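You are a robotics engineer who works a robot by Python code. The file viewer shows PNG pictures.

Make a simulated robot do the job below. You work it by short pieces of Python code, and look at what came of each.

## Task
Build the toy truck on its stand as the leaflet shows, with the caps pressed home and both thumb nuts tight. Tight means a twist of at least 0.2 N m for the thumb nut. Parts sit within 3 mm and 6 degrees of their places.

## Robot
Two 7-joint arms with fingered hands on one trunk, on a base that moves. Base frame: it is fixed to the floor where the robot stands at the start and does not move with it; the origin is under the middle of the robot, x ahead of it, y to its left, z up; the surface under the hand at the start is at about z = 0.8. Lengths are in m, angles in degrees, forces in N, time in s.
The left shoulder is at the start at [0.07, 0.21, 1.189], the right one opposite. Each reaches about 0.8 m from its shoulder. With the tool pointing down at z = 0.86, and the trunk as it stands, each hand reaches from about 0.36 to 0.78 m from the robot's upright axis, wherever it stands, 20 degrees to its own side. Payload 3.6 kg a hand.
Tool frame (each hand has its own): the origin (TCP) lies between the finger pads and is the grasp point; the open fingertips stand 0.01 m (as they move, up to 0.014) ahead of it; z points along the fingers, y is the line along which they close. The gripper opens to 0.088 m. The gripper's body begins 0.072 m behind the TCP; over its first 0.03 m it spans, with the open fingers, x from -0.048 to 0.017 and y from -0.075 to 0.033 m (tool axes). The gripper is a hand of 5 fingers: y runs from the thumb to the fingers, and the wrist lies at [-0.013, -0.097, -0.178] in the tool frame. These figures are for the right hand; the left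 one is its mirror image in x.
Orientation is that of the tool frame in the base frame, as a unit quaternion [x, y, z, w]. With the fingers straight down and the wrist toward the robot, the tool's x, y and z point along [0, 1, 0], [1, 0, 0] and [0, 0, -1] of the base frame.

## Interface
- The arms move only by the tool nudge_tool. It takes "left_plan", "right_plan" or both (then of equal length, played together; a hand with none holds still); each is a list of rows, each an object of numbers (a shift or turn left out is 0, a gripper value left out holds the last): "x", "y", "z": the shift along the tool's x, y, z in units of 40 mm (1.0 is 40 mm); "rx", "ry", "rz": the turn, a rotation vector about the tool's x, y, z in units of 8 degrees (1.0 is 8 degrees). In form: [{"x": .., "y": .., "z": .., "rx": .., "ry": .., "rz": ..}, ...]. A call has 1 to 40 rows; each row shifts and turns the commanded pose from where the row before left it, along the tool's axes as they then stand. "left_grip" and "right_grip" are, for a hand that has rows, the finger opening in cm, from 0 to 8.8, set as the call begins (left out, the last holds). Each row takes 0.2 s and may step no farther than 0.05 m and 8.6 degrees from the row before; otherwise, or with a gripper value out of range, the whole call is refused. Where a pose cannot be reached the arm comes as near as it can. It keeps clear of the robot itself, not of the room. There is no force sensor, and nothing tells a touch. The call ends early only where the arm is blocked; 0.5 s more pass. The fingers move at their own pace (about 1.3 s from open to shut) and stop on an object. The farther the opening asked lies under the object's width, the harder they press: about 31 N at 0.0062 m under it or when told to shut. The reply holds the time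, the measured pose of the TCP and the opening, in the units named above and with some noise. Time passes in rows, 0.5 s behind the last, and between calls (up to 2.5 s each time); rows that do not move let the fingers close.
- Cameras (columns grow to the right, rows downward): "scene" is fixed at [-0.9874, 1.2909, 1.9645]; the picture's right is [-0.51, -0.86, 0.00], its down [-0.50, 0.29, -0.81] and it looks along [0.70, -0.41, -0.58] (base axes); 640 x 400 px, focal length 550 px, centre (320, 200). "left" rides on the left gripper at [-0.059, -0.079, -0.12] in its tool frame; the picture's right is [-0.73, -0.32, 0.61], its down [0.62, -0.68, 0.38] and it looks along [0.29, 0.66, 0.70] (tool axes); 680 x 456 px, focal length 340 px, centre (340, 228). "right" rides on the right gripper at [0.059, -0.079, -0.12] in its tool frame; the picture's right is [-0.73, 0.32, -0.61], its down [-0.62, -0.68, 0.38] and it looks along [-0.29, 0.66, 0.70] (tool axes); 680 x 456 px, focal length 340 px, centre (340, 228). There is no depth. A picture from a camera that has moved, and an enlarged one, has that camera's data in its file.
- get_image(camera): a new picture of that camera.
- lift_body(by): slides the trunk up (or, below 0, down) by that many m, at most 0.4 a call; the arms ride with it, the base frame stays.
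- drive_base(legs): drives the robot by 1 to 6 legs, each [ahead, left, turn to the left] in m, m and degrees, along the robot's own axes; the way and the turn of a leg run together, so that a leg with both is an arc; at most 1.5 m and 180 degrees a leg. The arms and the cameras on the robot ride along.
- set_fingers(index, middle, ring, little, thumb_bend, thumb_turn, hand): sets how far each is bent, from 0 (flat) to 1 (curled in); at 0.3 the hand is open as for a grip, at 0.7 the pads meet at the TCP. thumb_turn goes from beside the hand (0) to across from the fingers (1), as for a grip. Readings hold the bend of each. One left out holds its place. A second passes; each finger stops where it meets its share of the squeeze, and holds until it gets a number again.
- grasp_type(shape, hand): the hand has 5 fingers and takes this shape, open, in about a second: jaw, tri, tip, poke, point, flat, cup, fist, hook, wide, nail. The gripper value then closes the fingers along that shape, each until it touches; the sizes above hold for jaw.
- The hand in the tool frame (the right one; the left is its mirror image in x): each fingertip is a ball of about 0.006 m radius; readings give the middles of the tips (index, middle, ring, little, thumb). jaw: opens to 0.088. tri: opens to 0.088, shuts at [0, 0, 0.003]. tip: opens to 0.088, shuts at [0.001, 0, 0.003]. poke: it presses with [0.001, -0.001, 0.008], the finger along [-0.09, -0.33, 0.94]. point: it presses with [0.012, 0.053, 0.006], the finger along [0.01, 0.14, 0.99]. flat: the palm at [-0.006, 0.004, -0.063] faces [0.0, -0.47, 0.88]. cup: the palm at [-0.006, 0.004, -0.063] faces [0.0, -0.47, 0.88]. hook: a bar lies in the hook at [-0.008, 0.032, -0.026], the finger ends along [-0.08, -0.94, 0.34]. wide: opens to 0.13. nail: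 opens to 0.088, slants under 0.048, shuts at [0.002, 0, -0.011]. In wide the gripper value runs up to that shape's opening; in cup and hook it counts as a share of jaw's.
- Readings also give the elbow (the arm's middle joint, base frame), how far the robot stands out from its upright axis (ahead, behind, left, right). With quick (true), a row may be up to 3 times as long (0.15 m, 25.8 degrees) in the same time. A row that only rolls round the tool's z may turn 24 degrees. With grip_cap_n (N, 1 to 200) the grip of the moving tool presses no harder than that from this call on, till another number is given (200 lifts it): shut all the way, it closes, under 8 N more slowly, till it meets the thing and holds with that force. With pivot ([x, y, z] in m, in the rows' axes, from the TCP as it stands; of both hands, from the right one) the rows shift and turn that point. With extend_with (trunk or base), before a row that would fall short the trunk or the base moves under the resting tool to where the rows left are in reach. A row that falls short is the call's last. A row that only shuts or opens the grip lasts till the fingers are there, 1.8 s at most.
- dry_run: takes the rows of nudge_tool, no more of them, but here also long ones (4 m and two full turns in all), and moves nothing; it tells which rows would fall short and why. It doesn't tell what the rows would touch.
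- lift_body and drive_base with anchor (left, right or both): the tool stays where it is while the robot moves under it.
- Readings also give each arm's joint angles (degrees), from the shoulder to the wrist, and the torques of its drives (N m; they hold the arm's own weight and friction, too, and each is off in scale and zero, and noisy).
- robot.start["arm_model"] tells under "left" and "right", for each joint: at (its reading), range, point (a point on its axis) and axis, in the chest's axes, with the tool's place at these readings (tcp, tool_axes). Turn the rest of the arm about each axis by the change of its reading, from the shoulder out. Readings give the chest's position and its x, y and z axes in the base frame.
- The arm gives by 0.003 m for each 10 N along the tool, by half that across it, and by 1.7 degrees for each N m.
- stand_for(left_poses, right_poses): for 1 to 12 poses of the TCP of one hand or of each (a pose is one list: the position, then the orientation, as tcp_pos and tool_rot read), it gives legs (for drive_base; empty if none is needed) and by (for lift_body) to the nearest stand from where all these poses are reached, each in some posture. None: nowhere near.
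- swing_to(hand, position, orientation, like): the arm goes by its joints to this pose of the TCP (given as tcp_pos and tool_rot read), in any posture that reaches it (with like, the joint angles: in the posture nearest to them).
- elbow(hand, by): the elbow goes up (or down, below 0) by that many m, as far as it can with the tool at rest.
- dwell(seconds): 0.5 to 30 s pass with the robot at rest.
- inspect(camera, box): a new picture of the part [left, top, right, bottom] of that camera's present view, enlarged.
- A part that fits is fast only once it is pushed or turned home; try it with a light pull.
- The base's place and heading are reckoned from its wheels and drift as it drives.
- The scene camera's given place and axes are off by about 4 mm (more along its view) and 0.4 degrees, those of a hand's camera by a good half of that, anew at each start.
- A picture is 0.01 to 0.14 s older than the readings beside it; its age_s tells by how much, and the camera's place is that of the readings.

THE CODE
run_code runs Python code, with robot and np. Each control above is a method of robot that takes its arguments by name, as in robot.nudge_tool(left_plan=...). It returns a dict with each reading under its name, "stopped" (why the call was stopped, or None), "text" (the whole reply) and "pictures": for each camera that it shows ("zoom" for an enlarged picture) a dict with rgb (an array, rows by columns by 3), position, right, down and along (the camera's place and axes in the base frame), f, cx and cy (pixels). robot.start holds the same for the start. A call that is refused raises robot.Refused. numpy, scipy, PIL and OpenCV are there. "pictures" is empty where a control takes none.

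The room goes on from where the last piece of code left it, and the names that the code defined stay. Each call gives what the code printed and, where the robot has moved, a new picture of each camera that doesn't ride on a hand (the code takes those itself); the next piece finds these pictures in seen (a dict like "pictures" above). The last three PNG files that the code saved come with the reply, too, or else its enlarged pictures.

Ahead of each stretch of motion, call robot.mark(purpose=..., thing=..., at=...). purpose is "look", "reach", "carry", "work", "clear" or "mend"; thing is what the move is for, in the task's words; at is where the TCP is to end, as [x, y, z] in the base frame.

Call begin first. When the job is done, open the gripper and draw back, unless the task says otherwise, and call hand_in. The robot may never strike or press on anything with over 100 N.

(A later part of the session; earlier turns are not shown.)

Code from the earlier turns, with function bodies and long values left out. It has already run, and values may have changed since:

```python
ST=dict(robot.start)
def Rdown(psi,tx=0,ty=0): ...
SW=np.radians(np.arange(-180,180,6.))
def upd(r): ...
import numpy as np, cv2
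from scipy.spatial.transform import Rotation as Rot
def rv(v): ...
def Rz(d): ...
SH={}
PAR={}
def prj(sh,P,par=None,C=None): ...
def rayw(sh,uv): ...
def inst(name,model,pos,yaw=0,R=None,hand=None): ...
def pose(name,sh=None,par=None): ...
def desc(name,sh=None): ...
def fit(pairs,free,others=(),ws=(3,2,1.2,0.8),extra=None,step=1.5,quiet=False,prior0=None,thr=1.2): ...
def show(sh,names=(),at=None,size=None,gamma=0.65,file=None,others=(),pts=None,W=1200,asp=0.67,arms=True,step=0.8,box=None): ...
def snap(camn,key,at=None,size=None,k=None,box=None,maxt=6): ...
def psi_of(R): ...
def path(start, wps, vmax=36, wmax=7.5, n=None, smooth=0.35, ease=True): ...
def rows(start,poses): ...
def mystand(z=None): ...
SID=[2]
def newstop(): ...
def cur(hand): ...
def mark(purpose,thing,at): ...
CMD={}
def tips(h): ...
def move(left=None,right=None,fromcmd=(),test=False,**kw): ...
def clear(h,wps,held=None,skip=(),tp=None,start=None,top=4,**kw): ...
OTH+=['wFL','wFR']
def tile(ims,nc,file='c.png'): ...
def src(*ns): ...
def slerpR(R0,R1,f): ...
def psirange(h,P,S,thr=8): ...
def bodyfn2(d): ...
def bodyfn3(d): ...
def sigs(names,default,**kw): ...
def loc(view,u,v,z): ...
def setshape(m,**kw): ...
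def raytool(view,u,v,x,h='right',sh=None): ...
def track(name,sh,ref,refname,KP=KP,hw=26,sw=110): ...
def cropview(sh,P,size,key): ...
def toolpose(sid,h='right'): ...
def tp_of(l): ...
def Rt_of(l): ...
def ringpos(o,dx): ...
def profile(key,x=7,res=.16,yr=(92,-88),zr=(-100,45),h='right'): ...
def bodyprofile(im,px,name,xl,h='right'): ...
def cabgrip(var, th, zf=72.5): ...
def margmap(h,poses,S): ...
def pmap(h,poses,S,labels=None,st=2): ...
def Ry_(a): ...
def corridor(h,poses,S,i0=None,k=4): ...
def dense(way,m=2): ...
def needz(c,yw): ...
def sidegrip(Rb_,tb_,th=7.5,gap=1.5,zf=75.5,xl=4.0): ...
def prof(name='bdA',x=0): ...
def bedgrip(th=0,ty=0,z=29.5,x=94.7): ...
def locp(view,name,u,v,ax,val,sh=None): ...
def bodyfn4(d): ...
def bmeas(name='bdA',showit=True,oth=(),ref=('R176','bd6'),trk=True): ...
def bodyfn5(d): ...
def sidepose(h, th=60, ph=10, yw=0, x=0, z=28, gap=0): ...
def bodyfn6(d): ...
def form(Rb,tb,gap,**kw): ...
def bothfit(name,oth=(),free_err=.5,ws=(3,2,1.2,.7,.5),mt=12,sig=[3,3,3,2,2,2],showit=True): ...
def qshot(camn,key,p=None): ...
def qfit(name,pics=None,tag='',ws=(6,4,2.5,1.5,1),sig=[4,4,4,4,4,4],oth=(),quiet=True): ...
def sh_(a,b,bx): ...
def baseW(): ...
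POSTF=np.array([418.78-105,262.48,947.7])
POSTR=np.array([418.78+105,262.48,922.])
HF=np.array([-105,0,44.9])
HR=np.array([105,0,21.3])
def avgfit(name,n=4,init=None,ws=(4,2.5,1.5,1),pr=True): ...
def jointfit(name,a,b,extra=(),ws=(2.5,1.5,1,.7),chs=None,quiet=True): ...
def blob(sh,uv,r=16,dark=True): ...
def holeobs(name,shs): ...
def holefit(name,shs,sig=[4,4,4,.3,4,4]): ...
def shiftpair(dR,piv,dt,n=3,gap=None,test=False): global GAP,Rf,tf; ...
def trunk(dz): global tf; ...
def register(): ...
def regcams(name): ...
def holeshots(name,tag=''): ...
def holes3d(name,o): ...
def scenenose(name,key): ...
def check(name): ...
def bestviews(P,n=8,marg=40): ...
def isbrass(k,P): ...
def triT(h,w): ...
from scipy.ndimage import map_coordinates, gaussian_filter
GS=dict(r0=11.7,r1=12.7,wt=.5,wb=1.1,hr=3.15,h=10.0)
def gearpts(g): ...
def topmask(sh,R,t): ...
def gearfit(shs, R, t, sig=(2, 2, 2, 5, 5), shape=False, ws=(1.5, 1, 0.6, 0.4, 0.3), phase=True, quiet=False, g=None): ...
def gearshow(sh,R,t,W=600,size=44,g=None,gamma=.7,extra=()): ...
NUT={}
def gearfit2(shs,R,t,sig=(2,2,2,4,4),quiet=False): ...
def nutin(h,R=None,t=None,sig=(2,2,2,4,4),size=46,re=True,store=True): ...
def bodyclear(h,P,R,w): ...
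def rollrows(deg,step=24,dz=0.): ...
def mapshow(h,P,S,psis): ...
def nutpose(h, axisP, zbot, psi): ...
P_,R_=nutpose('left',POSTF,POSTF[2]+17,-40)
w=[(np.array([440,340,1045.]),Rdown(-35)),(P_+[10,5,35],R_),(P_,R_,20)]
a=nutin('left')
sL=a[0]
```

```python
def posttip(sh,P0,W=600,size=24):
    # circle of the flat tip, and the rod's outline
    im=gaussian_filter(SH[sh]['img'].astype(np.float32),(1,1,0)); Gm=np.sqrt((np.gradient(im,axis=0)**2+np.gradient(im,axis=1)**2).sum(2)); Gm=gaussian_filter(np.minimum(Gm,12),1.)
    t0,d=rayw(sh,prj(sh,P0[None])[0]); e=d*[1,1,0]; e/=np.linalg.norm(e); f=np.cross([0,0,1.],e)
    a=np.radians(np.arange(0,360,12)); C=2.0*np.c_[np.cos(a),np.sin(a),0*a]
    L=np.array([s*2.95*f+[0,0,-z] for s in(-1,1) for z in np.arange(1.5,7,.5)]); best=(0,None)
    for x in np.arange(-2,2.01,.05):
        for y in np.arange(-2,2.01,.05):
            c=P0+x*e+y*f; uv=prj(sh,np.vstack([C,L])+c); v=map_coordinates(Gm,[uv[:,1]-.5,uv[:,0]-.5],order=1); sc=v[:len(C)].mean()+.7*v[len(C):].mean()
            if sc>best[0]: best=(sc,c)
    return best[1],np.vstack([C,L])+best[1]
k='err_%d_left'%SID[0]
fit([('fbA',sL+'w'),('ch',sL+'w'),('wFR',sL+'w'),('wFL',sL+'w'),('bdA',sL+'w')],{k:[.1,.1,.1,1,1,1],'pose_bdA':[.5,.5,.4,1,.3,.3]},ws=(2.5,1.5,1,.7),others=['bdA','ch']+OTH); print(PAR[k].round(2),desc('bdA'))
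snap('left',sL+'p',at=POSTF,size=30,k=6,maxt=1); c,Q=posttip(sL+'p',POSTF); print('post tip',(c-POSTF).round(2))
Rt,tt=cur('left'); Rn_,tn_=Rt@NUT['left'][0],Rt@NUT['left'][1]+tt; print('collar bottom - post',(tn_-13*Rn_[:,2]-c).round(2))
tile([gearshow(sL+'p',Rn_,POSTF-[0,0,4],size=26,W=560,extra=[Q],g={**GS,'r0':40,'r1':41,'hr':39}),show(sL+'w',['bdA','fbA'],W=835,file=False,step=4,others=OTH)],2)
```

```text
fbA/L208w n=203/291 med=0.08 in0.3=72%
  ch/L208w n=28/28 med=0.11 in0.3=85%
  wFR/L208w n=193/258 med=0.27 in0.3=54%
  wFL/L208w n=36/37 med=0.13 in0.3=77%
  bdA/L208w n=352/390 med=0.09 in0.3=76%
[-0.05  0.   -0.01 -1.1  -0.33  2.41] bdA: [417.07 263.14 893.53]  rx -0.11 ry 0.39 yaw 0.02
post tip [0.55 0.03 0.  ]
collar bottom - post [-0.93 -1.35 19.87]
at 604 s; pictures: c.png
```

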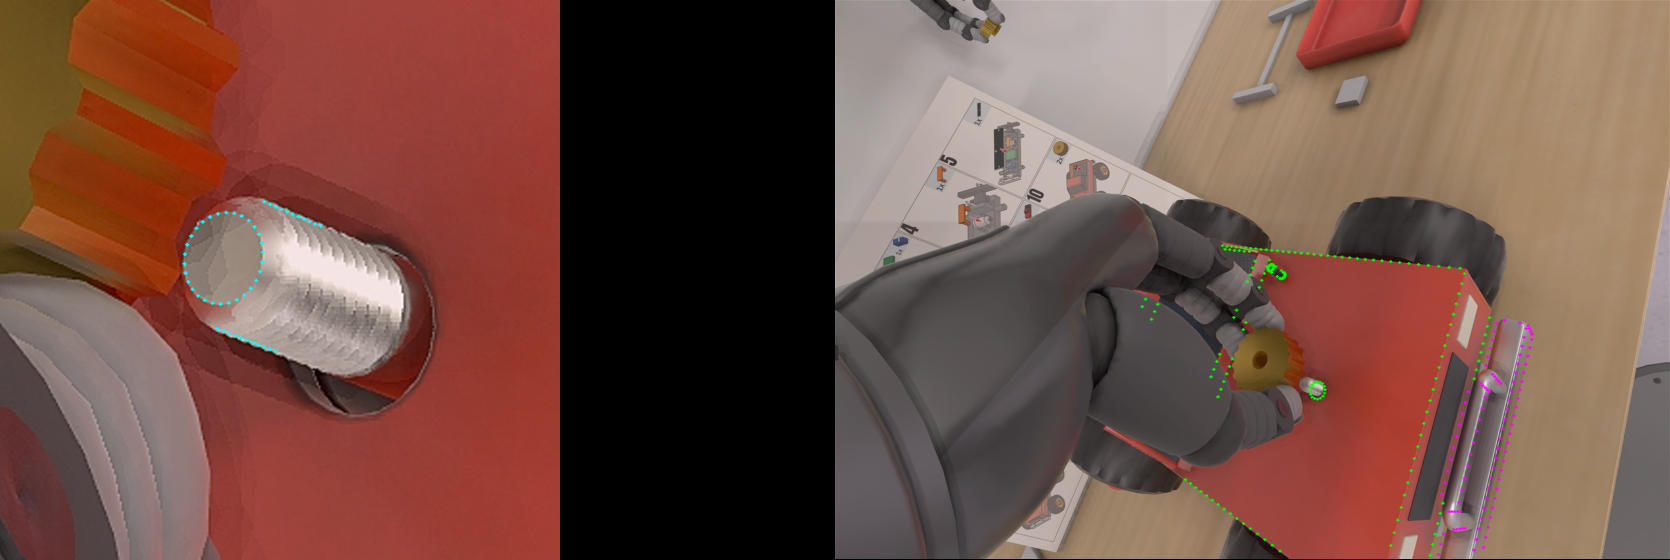

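```python
def tri2(obs):
    A=np.zeros((3,3)); b=np.zeros(3); rays=[]
    for sh,P in obs:
        t0,d=rayw(sh,prj(sh,P[None])[0]); M=np.eye(3)-np.outer(d,d); A+=M; b+=M@t0; rays.append((t0,d))
    X=np.linalg.solve(A,b); return X,2*np.linalg.norm(np.cross(X-rays[0][0],rays[0][1]))
ims=[]
for nm,P0 in(('F',POSTF),('R',POSTR)):
    ob=[]
    for sh in('h%sl200'%nm,'h%sr200'%nm):
        c_,Q_=posttip(sh,P0); ob.append((sh,c_)); ims.append(gearshow(sh,np.eye(3),P0-[0,0,4],size=30,W=400,extra=[Q_],g={**GS,'r0':40,'r1':41,'hr':39}))
    X,ms=tri2(ob); print(nm,(X-P0).round(2),'miss',round(ms,2))
R_,t_=pose('bd8'); print('holes at 200',(R_@HF+t_-POSTF).round(2),(R_@HR+t_-POSTR).round(2))
tile(ims,4)
```

```text
F [-0.02 -0.85  0.53] miss 0.53
R [ 0.59 -0.49  0.68] miss 0.34
holes at 200 [  0.33  -1.54 -10.29] [  0.07  -1.28 -10.39]
at 604 s; pictures: c.png
```

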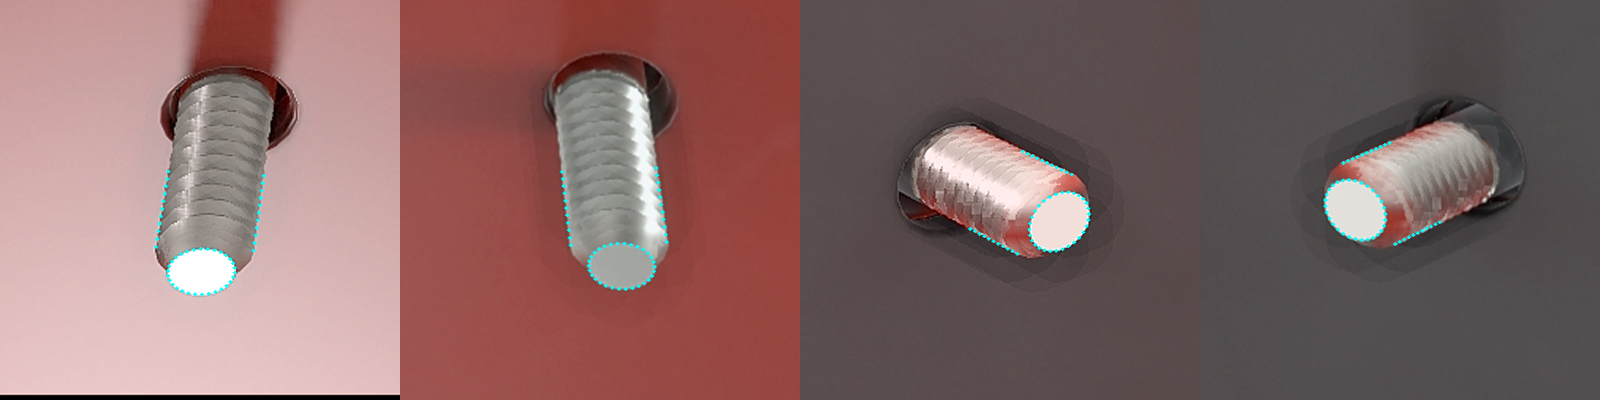

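```python
PAR[k][:]=0; inst('bdA','body',[418.4,263.2,891.3],R=Ry_(.3))
c,Q=posttip(sL+'p',POSTF); print('post tip',(c-POSTF).round(2)); AXF=c.copy()
Rt,tt=cur('left'); Rn_,tn_=Rt@NUT['left'][0],Rt@NUT['left'][1]+tt; print('collar bottom - post',(tn_-13*Rn_[:,2]-c).round(2))
P1,R1=nutpose('left',AXF,AXF[2]+6,-40); P2,R2=nutpose('left',AXF,AXF[2]-2.5,-40)
TQ0={'left':np.array(ST['left_joint torques'])}
move(left=[(P1,R1,6),(P2,R2,3)],n=6)
print((np.array(ST['left_joint torques'])-TQ0['left']).round(2))
a=nutin('left'); print('collar bottom - post',(a[2]-13*a[1][:,2]-AXF).round(2))
snap('scene','S%d'%SID[0],at=POSTF,size=90,k=6,maxt=1)
tile([gearshow(*a,size=60,W=600),show('S%d'%SID[0],[],at=POSTF,size=80,W=600,asp=1,file=False)],2)
```

```text
post tip [0.07 0.45 0.  ]
collar bottom - post [ 0.66 -1.42 17.45]
left rows 6 at [312.5 263.3 957.9] off [-0.4 -0.3  1.5] deg [-0.4  -0.22 -0.07] w 18.7 q [22.8, 36.8, -84.4, 127.6, -1.4, -66.4, 49.5]
stop 209 t 605.4 chest z 1.3898
[-1.31 -0.87 -0.36 -0.1  -0.15 -0.02  0.03]
gear n=92 med 0.010 top [313.3  262.31 959.94] axis [ 0.04 -1.16] phase -35.4 
left nut top in tool [-0.26  1.29 -2.02] axis in tool [-1.03  1.21] tips below top [4.1 4.8 4.3] w 0.0187
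collar bottom - post [-0.55 -0.35 -0.75]
at 605 s; pictures: scene, c.png
```

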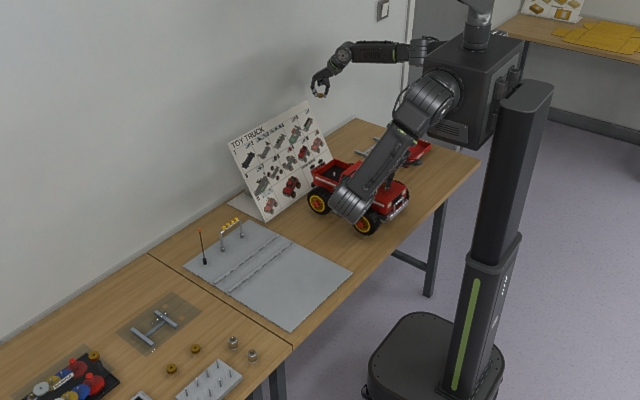

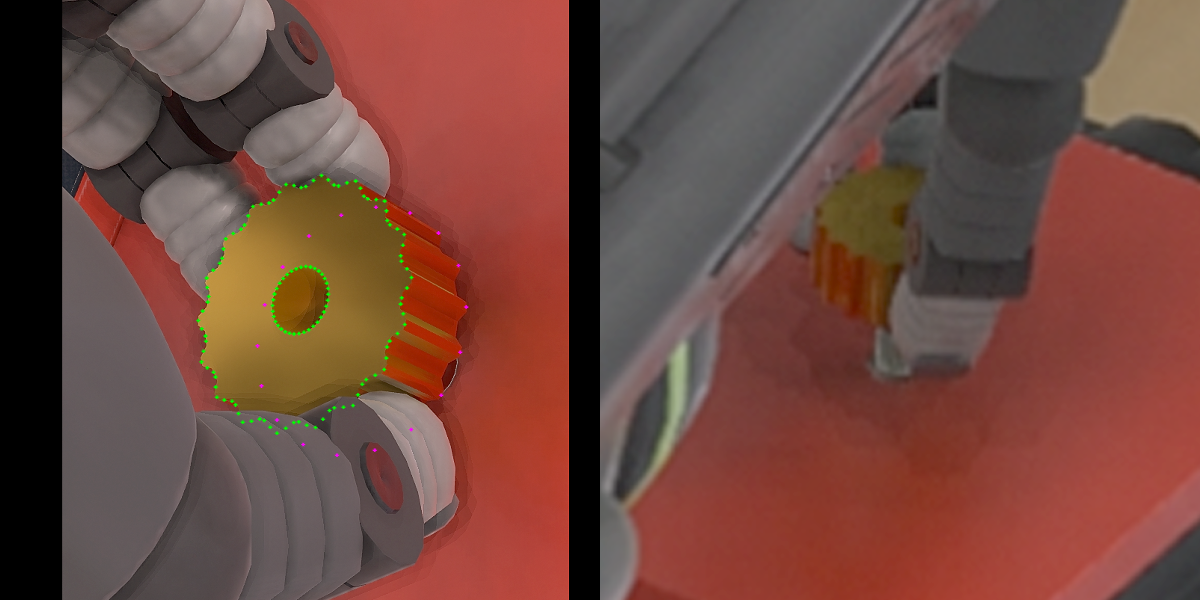

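```python
def turn(h,deg,dz=0.,step=15,piv=None,grip=None,cap=None,pre=0,hold=0,check=True):
    piv=np.array([0,0,0.]) if piv is None else np.array([piv[0],piv[1],0.]); n=int(np.ceil(abs(deg)/step-1e-9)); w=np.ones(n)
    if n>=3: n+=1; w=np.ones(n); w[0]=w[-1]=.5
    w/=w.sum(); rr=[{'rz':float(deg*x/8),'z':float(dz*x/40)} for x in w]
    if check:
        txt=robot.dry_run(**{h+'_plan':rr})['text']
        if not txt.startswith('every row'): raise RuntimeError(txt[:300])
    a={h+'_plan':[{'x':0}]*pre+rr+[{'x':0}]*hold,'pivot':[float(x)/1000 for x in piv]}
    if grip is not None: a[h+'_grip']=grip/10
    if cap is not None: a['grip_cap_n']=cap
    r=upd(robot.nudge_tool(**a)); newstop(); R0,t0=CMD[h]; R1=R0@Rz(deg); CMD[h]=(R1,t0+R0@piv-R1@piv+R0[:,2]*dz)
    R,t=cur(h); print(h,'psi %.1f'%psi_of(R),'at',t.round(1),'off',(t-CMD[h][1]).round(1),'deg',np.degrees(Rot.from_matrix(R@R1.T).as_rotvec()).round(2),'w %.1f'%(ST[h+'_grip_width']*1000),'q',ST[h+'_joint angles'],'tq',ST[h+'_joint torques'],'t',ST['t']); return r
def nutnow(h,AX,showit=True,**kw):
    a=nutin(h,**kw); Rn_=NUT[h][0]; print('   collar bottom - post',(a[2]-13*a[1][:,2]-AX).round(2),'phase in tool %.1f'%np.degrees(np.arctan2(Rn_[1,0],Rn_[0,0])))
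    return a
Rn_=NUT['left'][0]; print('phase in tool %.1f'%np.degrees(np.arctan2(Rn_[1,0],Rn_[0,0])))
mark('work','front thumb nut',[313.8,262.5,948])
turn('left',90,dz=1.0,step=15,piv=(0,1.05))
a=nutnow('left',AXF)
snap('scene','S%d'%SID[0],at=POSTF,size=90,k=6,maxt=1)
tile([gearshow(*a,size=60,W=600),show('S%d'%SID[0],[],at=POSTF,size=80,W=600,asp=1,file=False)],2)
```

```text
phase in tool 85.3
left psi -129.7 at [315.7 263.4 957.3] off [ 1.3 -0.3  1.9] deg [-0.33  0.03  0.26] w 18.3 q [69.6, 26.6, -117.0, 107.4, 95.4, -38.9, -63.2] tq [10.88, 0.14, 5.06, 2.19, 0.14, 0.14, -0.05] t 607.4
gear n=93 med 0.032 top [314.12 262.94 958.89] axis [-1.72  0.31] phase -124.7 
left nut top in tool [-0.87  1.35 -1.55] axis in tool [-1.33  1.14] tips below top [4.3 4.4 4.3] w 0.0183
   collar bottom - post [ 0.66 -0.06 -1.8 ] phase in tool 85.0
at 607 s; pictures: scene, c.png
```

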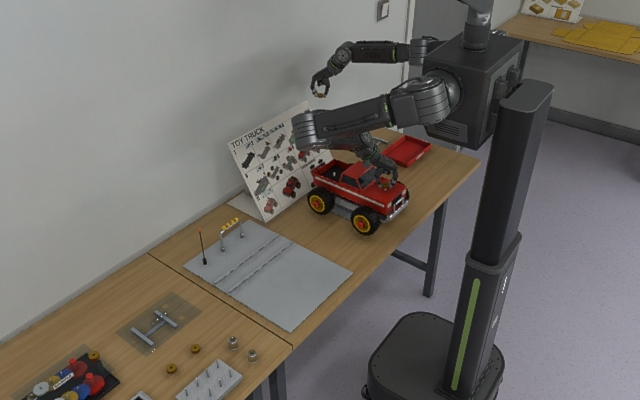

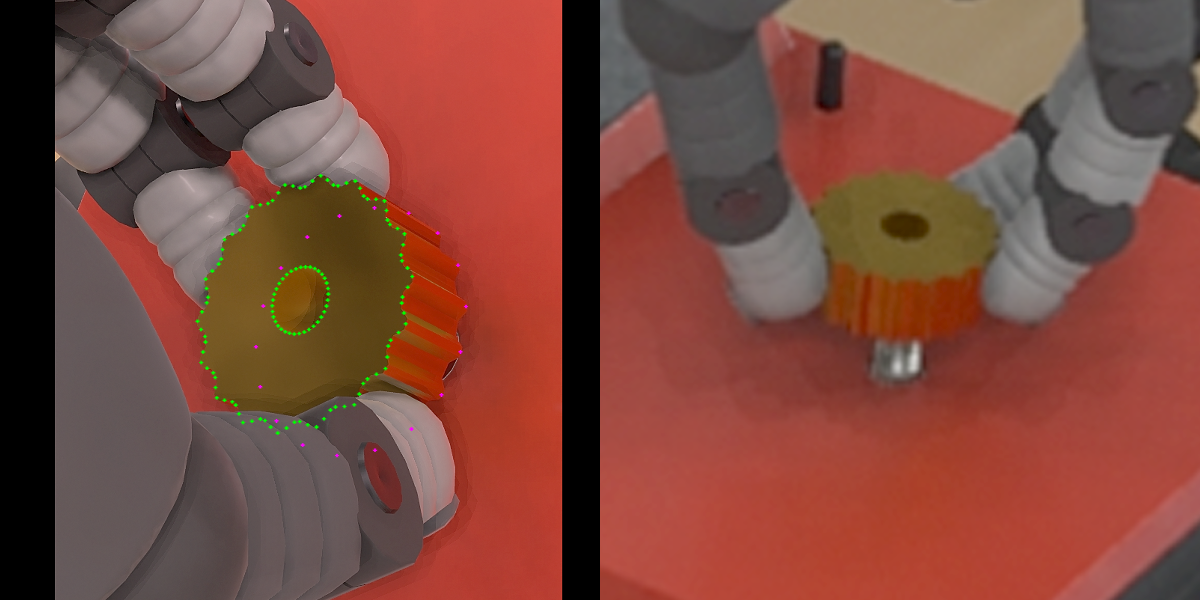

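```python
def scenez(AX,ztop,key=None,r=14):
    key=key or 'S%d'%SID[0]
    if key not in SH: snap('scene',key,at=AX,size=90,k=6,maxt=1)
    P=np.array([AX[0],AX[1],ztop]); im=gaussian_filter(SH[key]['img'].astype(np.float32),(.8,.8,0)); uv=prj(key,P[None])[0]; x,y=int(uv[0]),int(uv[1]); Pp=im[y-r:y+r,x-r:x+r]
    br=(Pp[...,1]>1.5*Pp[...,2])&(Pp[...,0]<1.35*Pp[...,1]); g0=np.median(Pp[br][:,1]); hull=np.zeros(br.shape,np.uint8); cv2.fillConvexPoly(hull,cv2.convexHull(cv2.findNonZero(br.astype(np.uint8))),1); hull=cv2.erode(hull,np.ones((3,3)),borderValue=1)
    d=np.clip(g0-Pp[...,1],0,None)*hull; m=(d>.5*d.max()).astype(np.uint8); n,lab,st,ce=cv2.connectedComponentsWithStats(m); i=1+np.argmin(np.linalg.norm(ce[1:]-r,axis=1)+50*(st[1:,4]<12))
    w=np.minimum(d,.8*d.max())*cv2.dilate((lab==i).astype(np.uint8),np.ones((3,3))); yy,xx=np.mgrid[:2*r,:2*r]; c=np.array([(w*xx).sum(),(w*yy).sum()])/w.sum()+[x-r+.5,y-r+.5]
    t0,dd=rayw(key,c); e=dd*[1,1,0]; e/=np.linalg.norm(e); X=t0+dd*((P-t0)@e)/(dd@e); print(key,'nut top z %.2f side %.2f area %d'%(X[2],(X-P)@np.cross([0,0,1.],e),st[i,4])); return X
scenez(AXF,959)
turn('left',90,dz=1.0,step=15,piv=(-.5,1.2))
a=nutnow('left',AXF); scenez(AXF,958)
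tile([gearshow(*a,size=60,W=600),show('S%d'%SID[0],[],at=POSTF,size=80,W=600,asp=1,file=False)],2)
```

```text
S210 nut top z 959.72 side -0.26 area 57
left psi 140.5 at [314.3 261.  954.3] off [ 0.6 -1.  -0.1] deg [-0.12  0.35  0.49] w 18.3 q [74.5, -2.0, -123.2, 90.3, 103.8, -80.5, -131.2] tq [11.37, -1.35, 5.71, 0.4, -0.2, -0.24, -0.07] t 609.3
gear n=88 med 0.032 top [314.04 262.53 956.11] axis [0.9  1.89] phase 145.2 
left nut top in tool [-0.96  1.21 -1.82] axis in tool [-1.72  0.7 ] tips below top [4.6 4.8 4.5] w 0.0183
   collar bottom - post [-0.01 -0.82 -4.58] phase in tool 85.3
S211 nut top z 959.66 side 7.14 area 11
at 609 s; pictures: scene, c.png
```

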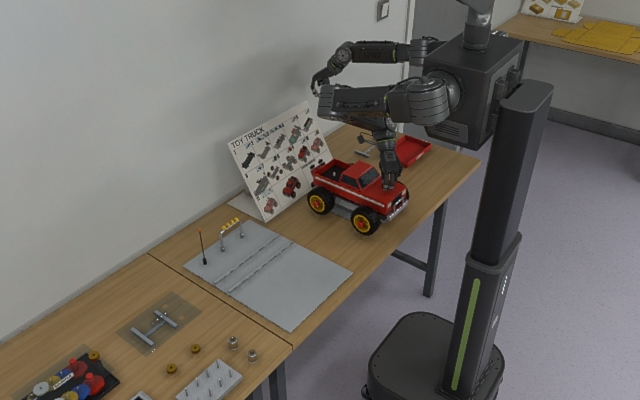

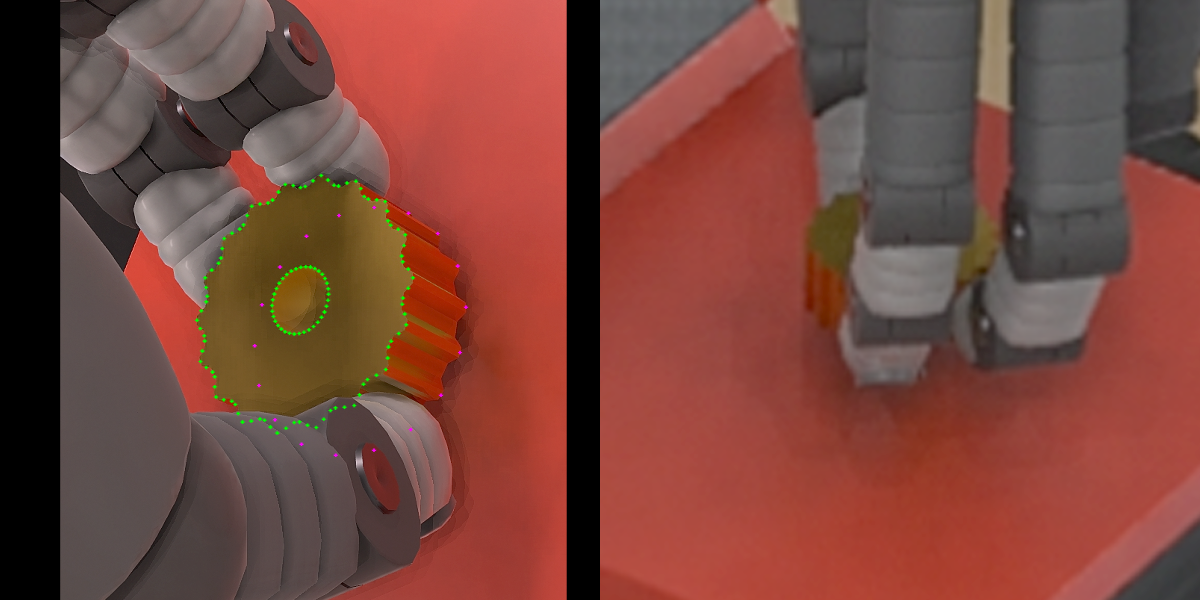

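```python
TQ=np.array(ST['left_joint torques']); R0,t0=CMD['left']
move(left=[(t0+[0,0,-3.5],R0)],fromcmd=['left'],n=2); print((np.array(ST['left_joint torques'])-TQ).round(2))
a=nutnow('left',AXF); snap('scene','S%d'%SID[0],at=POSTF,size=90,k=6,maxt=1)
tile([gearshow(*a,size=60,W=600),show('S%d'%SID[0],[],at=POSTF,size=80,W=600,asp=1,file=False)],2)
```

```text
left rows 2 at [314.1 261.1 952.1] off [ 0.3 -0.8  1.2] deg [-0.11  0.29  0.51] w 18.3 q [74.2, -2.1, -123.3, 90.0, 103.6, -80.5, -131.2]
stop 212 t 609.9 chest z 1.3884
[ 0.05  0.13 -0.4  -0.31 -0.23  0.28 -0.04]
gear n=98 med 0.031 top [313.27 262.48 953.97] axis [-0.   -0.02] phase 144.8 
left nut top in tool [-0.51  1.49 -1.82] axis in tool [0.29 0.14] tips below top [5.  4.6 4.3] w 0.0183
   collar bottom - post [-0.58 -0.45 -6.73] phase in tool 85.7
at 610 s; pictures: scene, c.png
```

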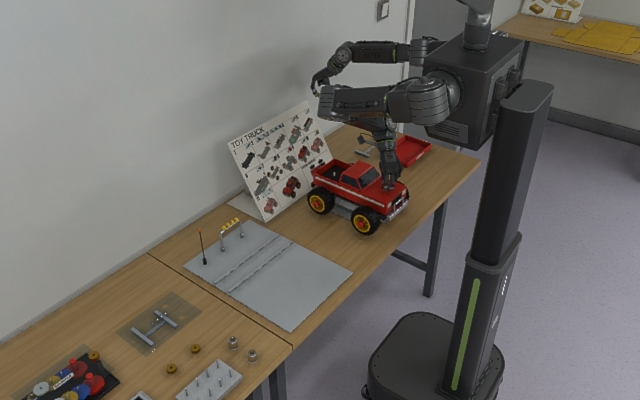

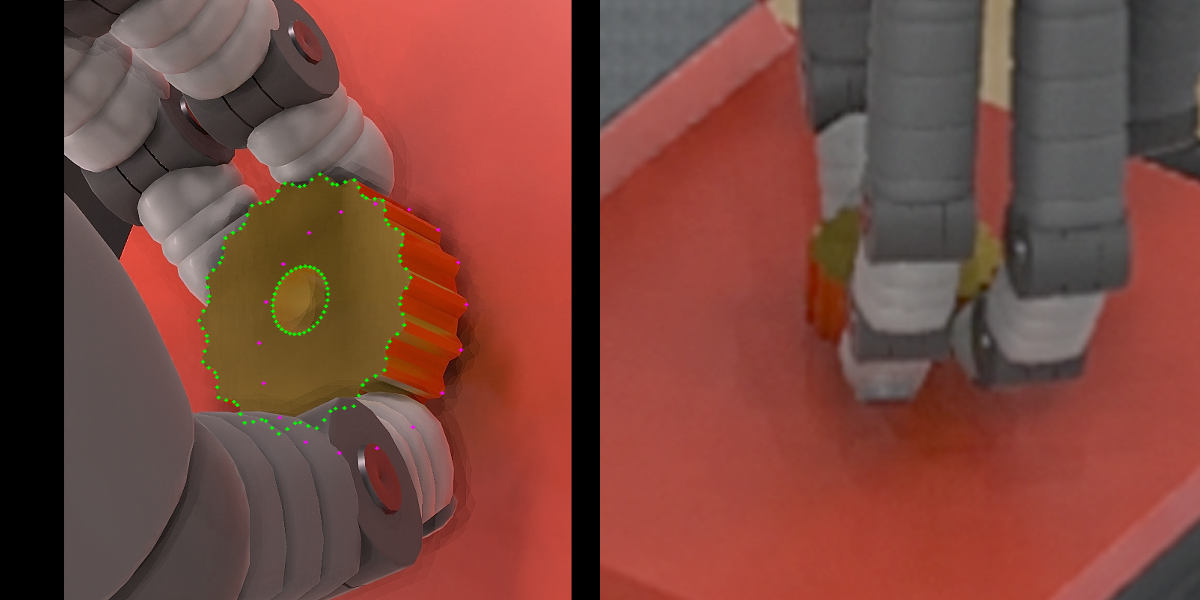

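```python
AXF=np.array([313.5,262.6,947.7]); PIV={'left':np.array([-.3,1.0,0]),'right':np.array([.3,1.0,0])}
R0,t0=CMD['left']; print('cmd pivot',(t0+R0@PIV['left']).round(2))
turn('left',-180,dz=-.8,step=24,piv=PIV['left'],grip=33,pre=1)
Rt,tt=cur('left'); a=nutin('left',np.eye(3),np.array([313.5,262.6,954.]),sig=(2,2,2,.5,.5)); tips('left')
snap('scene','S%d'%SID[0],at=POSTF,size=90,k=6,maxt=1)
tile([gearshow(*a,size=60,W=600),show('S%d'%SID[0],[],at=POSTF,size=80,W=600,asp=1,file=False)],2)
```

```text
cmd pivot [313.22 262.85 950.9 ]
left psi -39.8 at [313.3 263.9 952.7] off [0.6 0.2 1. ] deg [-0.52  0.01  0.19] w 33.4 q [22.8, 36.9, -84.7, 126.5, -1.6, -65.3, 50.2] tq [4.56, 1.08, 2.93, 5.04, -0.47, 0.24, -0.01] t 613.4
gear n=122 med 0.006 top [314.01 262.88 954.71] axis [-0.05  0.04] phase 4.8 
left nut top in tool [-0.3   1.23 -2.03] axis in tool [-0.41  0.27] tips below top [4.5 4.9 3.7] w 0.0334
left tips tool [[-7.6, 22.5, 2.6], [8.0, 22.8, 2.9], [21.4, -6.1, -46.6], [0.5, -23.2, 1.5]] bend [0.55, 0.54, 0.95, 0.96, 0.54, 1.0]
at 613 s; pictures: scene, c.png
```

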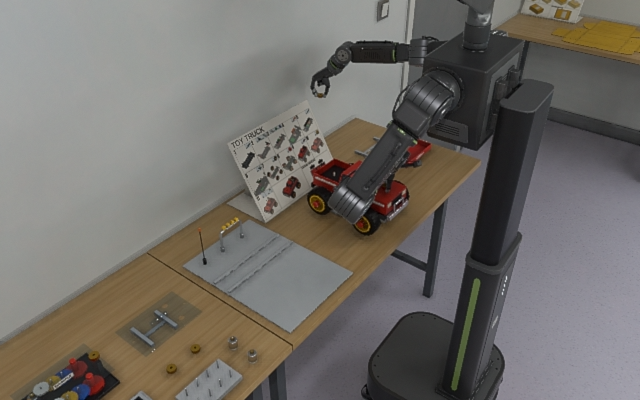

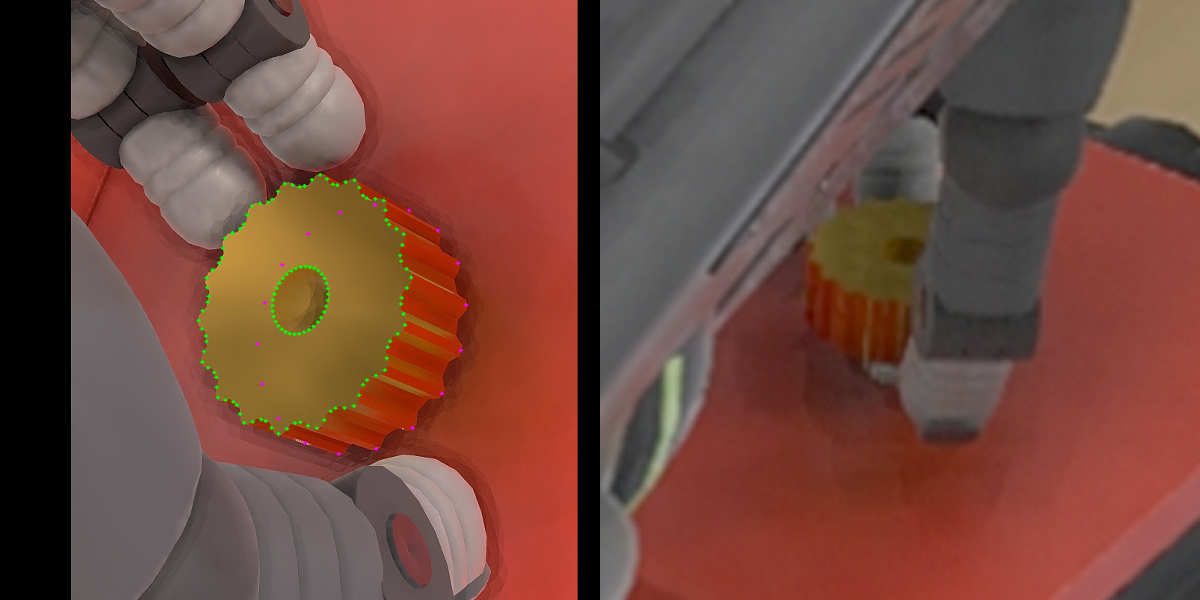

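```python
def phase(h): Rn_=NUT[h][0]; return np.degrees(np.arctan2(Rn_[1,0],Rn_[0,0]))
print('phase in tool before %.1f'%phase('left'))
turn('left',180,dz=.8,step=20,piv=PIV['left'],grip=0,cap=20,pre=2)
a=nutnow('left',AXF,sig=(2,2,2,1,1)); tips('left')
snap('scene','S%d'%SID[0],at=POSTF,size=90,k=6,maxt=1)
tile([gearshow(*a,size=60,W=600),show('S%d'%SID[0],[],at=POSTF,size=80,W=600,asp=1,file=False)],2)
```

```text
phase in tool before 45.4
left psi 140.2 at [314.1 262.5 951.4] off [0.3 0.5 0.5] deg [-0.08  0.16  0.17] w 16.2 q [73.7, -2.3, -123.6, 89.3, 103.2, -80.4, -131.8] tq [11.73, -1.38, 5.8, -0.06, -0.61, -0.1, -0.05] t 617.2
gear n=97 med 0.023 top [313.3  264.01 953.73] axis [-0.16 -0.15] phase -168.9 
left nut top in tool [-0.7   1.58 -2.35] axis in tool [0.38 0.1 ] tips below top [5.9 5.7 5.2] w 0.0162
   collar bottom - post [-0.17  1.44 -6.97] phase in tool 39.1
left tips tool [[-7.3, 15.1, 3.5], [8.1, 14.2, 3.4], [20.7, -4.4, -54.4], [-1.9, -15.1, 2.8]] bend [0.61, 0.63, 1.0, 1.0, 0.6, 1.0]
at 617 s; pictures: scene, c.png
```

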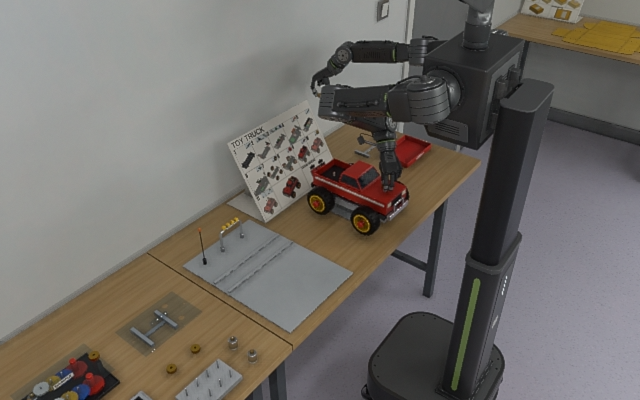

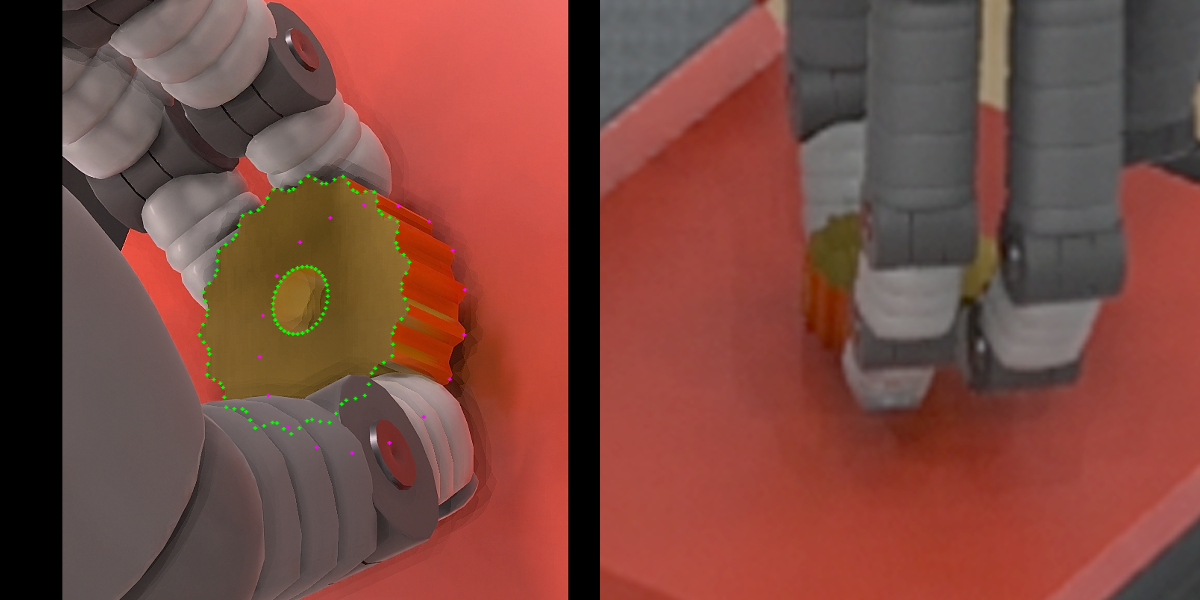

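```python
def scshift(k0,k1,P,size=16):
    a=prj(k0,np.array([P],float))[0]; b=prj(k1,np.array([P],float))[0]; s=SH[k0]['f']/np.linalg.norm(rayw(k0,a)[0]-P); hw=int(size*s/2); m=int(6*s)
    A=SH[k0]['img'][int(a[1])-hw:int(a[1])+hw,int(a[0])-hw:int(a[0])+hw]; B=SH[k1]['img'][int(b[1])-hw-m:int(b[1])+hw+m,int(b[0])-hw-m:int(b[0])+hw+m]
    r=cv2.matchTemplate(B,A,cv2.TM_CCOEFF_NORMED); _,mx,_,l=cv2.minMaxLoc(r); x,y=l; sub=lambda p,q,w: .5*(p-w)/(p-2*q+w)
    dx=x+(sub(*r[y,x-1:x+2]) if 0<x<r.shape[1]-1 else 0)-m+(int(b[0])-b[0])-(int(a[0])-a[0]); dy=y+(sub(*r[y-1:y+2,x]) if 0<y<r.shape[0]-1 else 0)-m+(int(b[1])-b[1])-(int(a[1])-a[1])
    return np.round([dx/s,dy/s,mx],2)
def truckshot():
    key='T%d'%SID[0]; snap('scene',key,at=[[270,300,880],[520,370,880]],size=110,k=6,maxt=2); return key
BUMP=[255,262,890]
def cycle(h,AX,ztop,deg=180,dz=.8,cap=20,opn=33,back=True):
    if back:
        turn(h,-deg,dz=0,step=24,piv=PIV[h],grip=opn,pre=1)
        a=nutin(h,np.eye(3),np.array([AX[0],AX[1],ztop]),sig=(2,2,2,.3,.3)); snap('scene','S%d'%SID[0],at=AX,size=90,k=6,maxt=1); print('   phase in tool %.1f'%(phase(h)%20)); im0=show('S%d'%SID[0],[],at=AX,size=70,W=450,asp=1,file=False)
    turn(h,deg,dz=dz,step=20,piv=PIV[h],grip=0,cap=cap,pre=2)
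    b=nutin(h,sig=(2,2,2,.5,.5)); print('   phase in tool %.1f'%(phase(h)%20),(np.array(ST[h+'_fingertips'])[[0,1,4]]*1000).round(1).tolist())
    return [gearshow(*a,size=56,W=450),im0,gearshow(*b,size=56,W=450)]
ims=cycle('left',AXF,953.7); kT0=truckshot(); print('bumper shift since S197',scshift('S197',kT0,BUMP,40),'nut shift',scshift('S213','S%d'%(SID[0]-1),[313.5-6,262.6+9,951],12))
tile(ims,3)
```

```text
left psi -39.7 at [312.7 261.8 951.5] off [ 0.1 -1.9  0.6] deg [-0.18 -0.17  0.34] w 35.2 q [22.6, 36.5, -84.9, 126.3, -2.4, -65.8, 50.3] tq [4.47, 0.97, 2.85, 4.65, -0.51, 0.38, -0.01] t 621.2
gear n=116 med 0.008 top [313.79 262.08 953.83] axis [0.13 0.09] phase -9.9 
left nut top in tool [ 0.89  0.69 -2.37] axis in tool [0.13 0.29] tips below top [5.8 6.  4.4] w 0.0352
   phase in tool 0.3
left psi 140.2 at [314.8 261.7 949.6] off [ 1.  -0.3 -0.5] deg [-0.26  0.22  0.19] w 17.7 q [74.5, -2.4, -124.1, 89.7, 103.9, -79.8, -131.7] tq [11.03, -2.86, 7.09, 0.84, 0.22, 0.23, -0.21] t 624.9
gear n=97 med 0.032 top [312.48 262.13 952.41] axis [-0.08 -0.01] phase 174.3 
left nut top in tool [ 1.18  2.09 -2.82] axis in tool [0.4  0.06] tips below top [6.8 6.4 5.8] w 0.0177
   phase in tool 15.9 [[-7.6, 13.9, 3.9], [7.3, 15.3, 3.6], [-1.3, -14.3, 2.9]]
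bumper shift since S197 [0.07 0.11 0.97] nut shift [1.19 0.7  0.93]
at 625 s; pictures: scene, c.png
```

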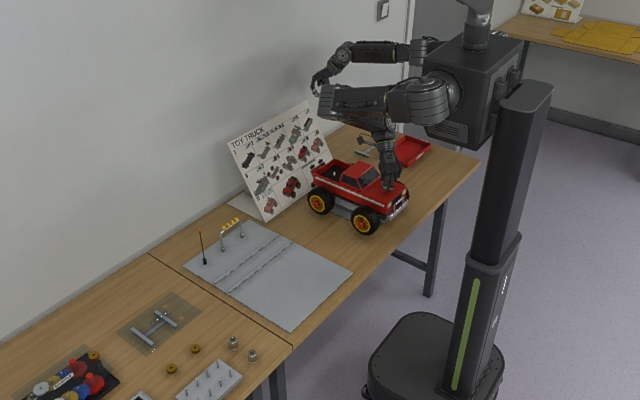

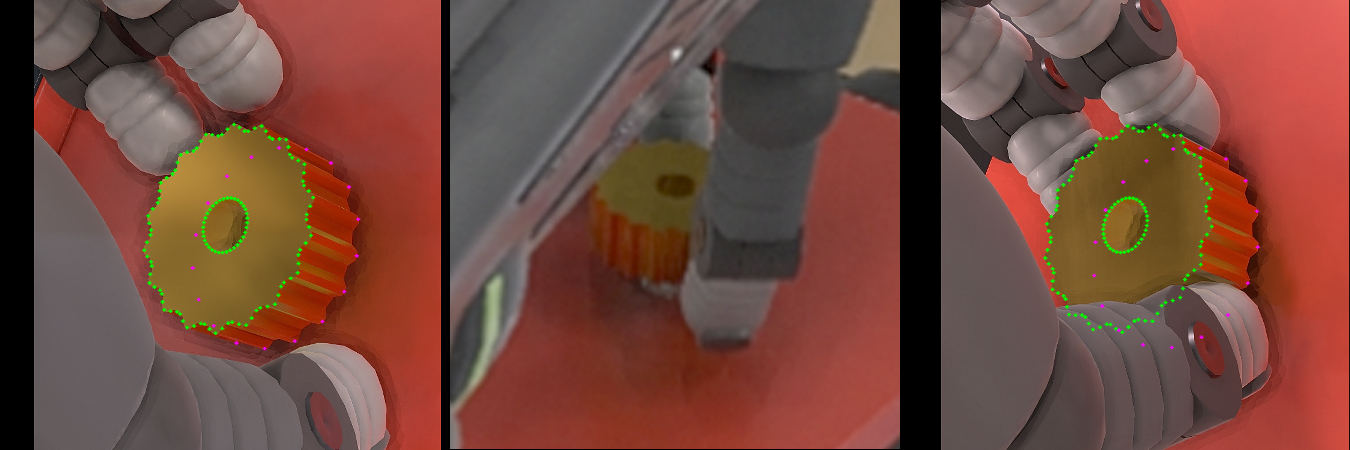

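```python
AM=robot.start['arm_model']
def jac(h,q):
    m=AM[h]; R=np.eye(3); t=np.zeros(3); P=[];A=[]
    for i in range(7):
        a=R@np.array(m['axis'][i]); p=R@np.array(m['point'][i])+t; P.append(p); A.append(a); Ri=rv(a/np.linalg.norm(a)*np.radians(q[i]-m['at'][i])); R=Ri@R; t=Ri@(t-p)+p
    tcp=R@np.array(m['tcp'])+t; return np.array([np.r_[np.cross(A[i],tcp-P[i]),A[i]] for i in range(7)])
def wrench(h,tq0,tq=None,q=None):
    # force and twist the hand exerts at the TCP (chest axes), from the change of the joint torques
    J=jac(h,q or ST[h+'_joint angles']); d=np.array(tq if tq is not None else ST[h+'_joint torques'])-np.array(tq0); sg=np.array([.5,.5,.35,.35,.15,.15,.03])
    A=np.vstack([J/sg[:,None],np.diag([0,0,0,1/.08,1/.08,0])]); b=np.r_[d/sg,np.zeros(6)]; x=np.linalg.lstsq(A,b,rcond=None)[0]; C=np.linalg.inv(A.T@A)
    print('   force',x[:3].round(1),'twist about z %.2f +- %.2f'%(x[5],np.sqrt(C[5,5]))); return x
TB=[11.37,-1.35,5.71,0.4,-0.2,-0.24,-0.07]
wrench('left',TB,[11.73,-1.38,5.8,-0.06,-0.61,-0.1,-0.05]); wrench('left',TB)
def cycle(h,AX,ztop,deg=180,dz=.8,dzb=0,cap=20,opn=33,step=18,tb=None):
    turn(h,-deg,dz=dzb,step=24,piv=PIV[h],grip=opn,pre=1)
    a=nutin(h,np.eye(3),np.array([AX[0],AX[1],ztop]),sig=(2,2,2,.3,.3)); snap('scene','S%d'%SID[0],at=AX,size=90,k=6,maxt=1); print('   phase in tool %.1f'%(phase(h)%20)); im0=show('S%d'%SID[0],[],at=AX,size=70,W=450,asp=1,file=False)
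    turn(h,deg,dz=dz,step=step,piv=PIV[h],grip=0,cap=cap,pre=2)
    b=nutin(h,sig=(2,2,2,.5,.5)); print('   phase in tool %.1f'%(phase(h)%20),(np.array(ST[h+'_fingertips'])[[0,1,4]]*1000).round(1).tolist())
    if tb is not None: wrench(h,tb)
    return [gearshow(*a,size=56,W=450),im0,gearshow(*b,size=56,W=450)]
ims=cycle('left',AXF,952.8,dzb=-.8,dz=.7,cap=15,tb=TB); kT=truckshot(); print('bumper shift',scshift('S197',kT,BUMP,40),'nut shift',scshift('S213','S%d'%(SID[0]-1),[313.5-7,262.6+10,950],8))
tile(ims,3)
```

```text
force [ 1.4 -0.6 -1. ] twist about z 0.01 +- 0.06
   force [-1.5 -3.2  1.6] twist about z -0.05 +- 0.06
left psi -39.4 at [312.9 263.9 950.6] off [ 0.2  0.1 -0.3] deg [-0.32  0.13  0.59] w 33.8 q [22.3, 36.6, -84.6, 126.4, -2.1, -65.6, 50.3] tq [4.54, 1.1, 2.97, 4.99, -0.46, 0.26, -0.05] t 628.3
gear n=118 med 0.004 top [314.54 263.47 952.63] axis [ 0.06 -0.  ] phase -6.0 
left nut top in tool [ 0.75  1.54 -2.03] axis in tool [-0.28  0.16] tips below top [4.7 5.7 5.7] w 0.0338
   phase in tool 16.6
left psi 140.4 at [315.9 262.7 949.7] off [ 2.1  0.7 -0.5] deg [-0.02  0.07  0.39] w 17.0 q [74.0, -2.3, -123.7, 89.6, 103.3, -80.3, -131.3] tq [9.42, -3.01, 6.13, 2.55, 0.84, 0.01, -0.2] t 631.9
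gear n=87 med 0.030 top [313.62 263.11 952.31] axis [-0.29  0.02] phase 179.5 
left nut top in tool [ 1.09  2.03 -2.6 ] axis in tool [0.23 0.27] tips below top [7.2 5.3 5.1] w 0.017
   phase in tool 10.9 [[-8.1, 15.1, 4.6], [8.1, 15.4, 2.8], [-1.3, -14.7, 2.4]]
   force [-5.5 -1.3  1.3] twist about z -0.05 +- 0.06
bumper shift [0.08 0.09 0.97] nut shift [2.23 1.22 0.93]
at 632 s; pictures: scene, c.png
```

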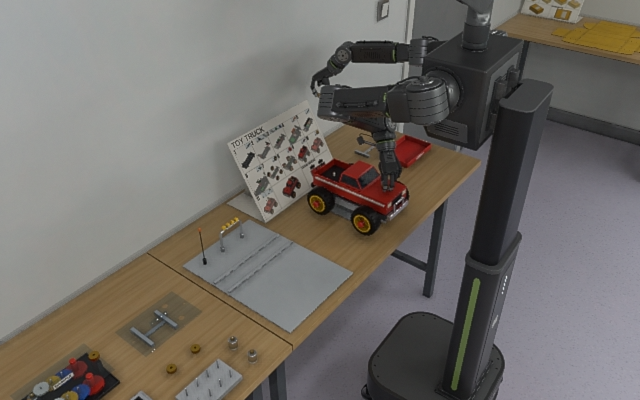

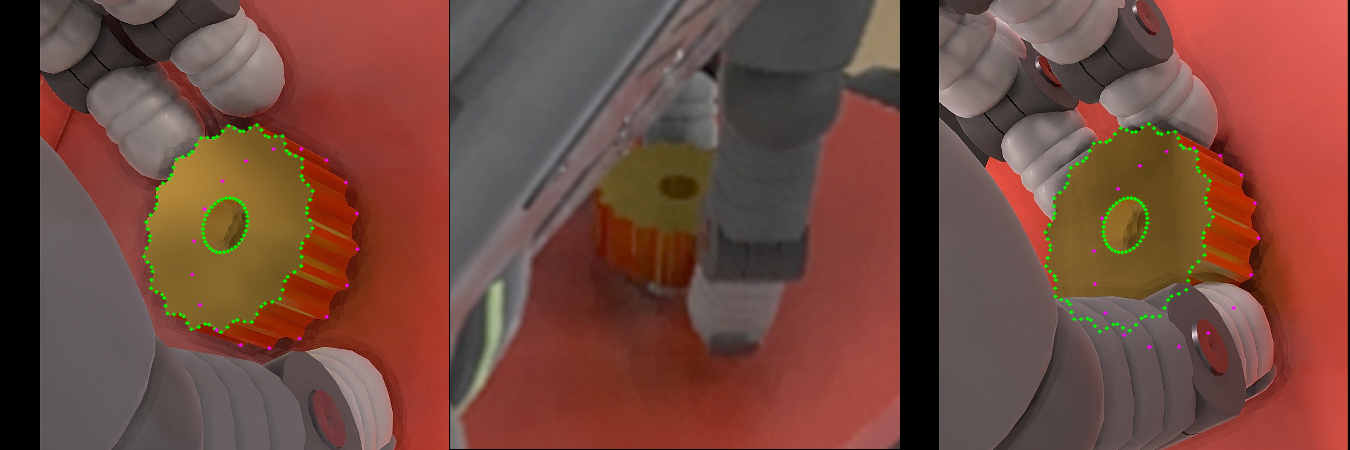

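```python
LP={'left':PIV['left'].copy()}
def cycle(h,AX,ztop,deg=180,degb=None,dz=.8,dzb=0,cap=20,opn=33,step=18,tb=None,aim=None):
    turn(h,-(degb or deg),dz=dzb,step=24,piv=LP[h],grip=opn,pre=1)
    a=nutin(h,np.eye(3),np.array([AX[0],AX[1],ztop]),sig=(2,2,2,.3,.3)); snap('scene','S%d'%SID[0],at=AX,size=90,k=6,maxt=1); print('   phase in tool %.1f'%(phase(h)%20)); im0=show('S%d'%SID[0],[],at=AX,size=70,W=450,asp=1,file=False)
    LP[h]=NUT[h][1]*[1,1,0]; ex=0 if aim is None else np.clip(aim-NUT[h][1][2],-1,1)*-1
    turn(h,deg,dz=dz,step=step,piv=LP[h],grip=0,cap=cap,pre=2)
    b=nutin(h,sig=(2,2,2,.5,.5)); print('   phase in tool %.1f'%(phase(h)%20),(np.array(ST[h+'_fingertips'])[[0,1,4]]*1000).round(1).tolist())
    if tb is not None: wrench(h,tb)
    return [gearshow(*a,size=56,W=450),im0,gearshow(*b,size=56,W=450)]
ims=cycle('left',AXF,951.9,dzb=-.5,dz=.8,cap=15,tb=TB); kT=truckshot(); print('bumper shift',scshift('S197',kT,BUMP,40))
tile(ims,3)
```

```text
left psi -39.8 at [313.7 263.7 950.4] off [ 1.  -0.  -0.3] deg [-0.44  0.18  0.18] w 31.2 q [22.5, 36.7, -84.4, 126.2, -1.5, -65.2, 49.7] tq [4.55, 1.05, 3.05, 5.16, -0.46, 0.23, -0.01] t 635.5
gear n=115 med 0.004 top [314.15 263.14 952.61] axis [0.01 0.15] phase -1.0 
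left nut top in tool [-0.17  0.74 -2.24] axis in tool [-0.33  0.06] tips below top [6.7 4.6 5.4] w 0.0312
   phase in tool 11.2
left psi 140.5 at [314.  262.4 950.3] off [ 0.5 -0.1  0.4] deg [-0.1   0.05  0.47] w 15.2 q [73.9, -2.0, -123.4, 89.9, 103.0, -80.5, -131.0] tq [10.26, -2.17, 5.68, 1.29, 0.31, -0.03, -0.13] t 639.2
gear n=87 med 0.029 top [313.13 262.82 952.89] axis [-0.13  0.  ] phase -176.6 
left nut top in tool [ 0.29  0.94 -2.6 ] axis in tool [0.19 0.08] tips below top [6.8 4.8 6. ] w 0.0152
   phase in tool 7.1 [[-7.8, 14.3, 4.2], [8.0, 13.7, 2.2], [-1.0, -16.4, 3.4]]
   force [-2.8 -0.7 -0.3] twist about z -0.01 +- 0.06
bumper shift [-0.04 -0.01  0.97]
at 639 s; pictures: scene, c.png
```

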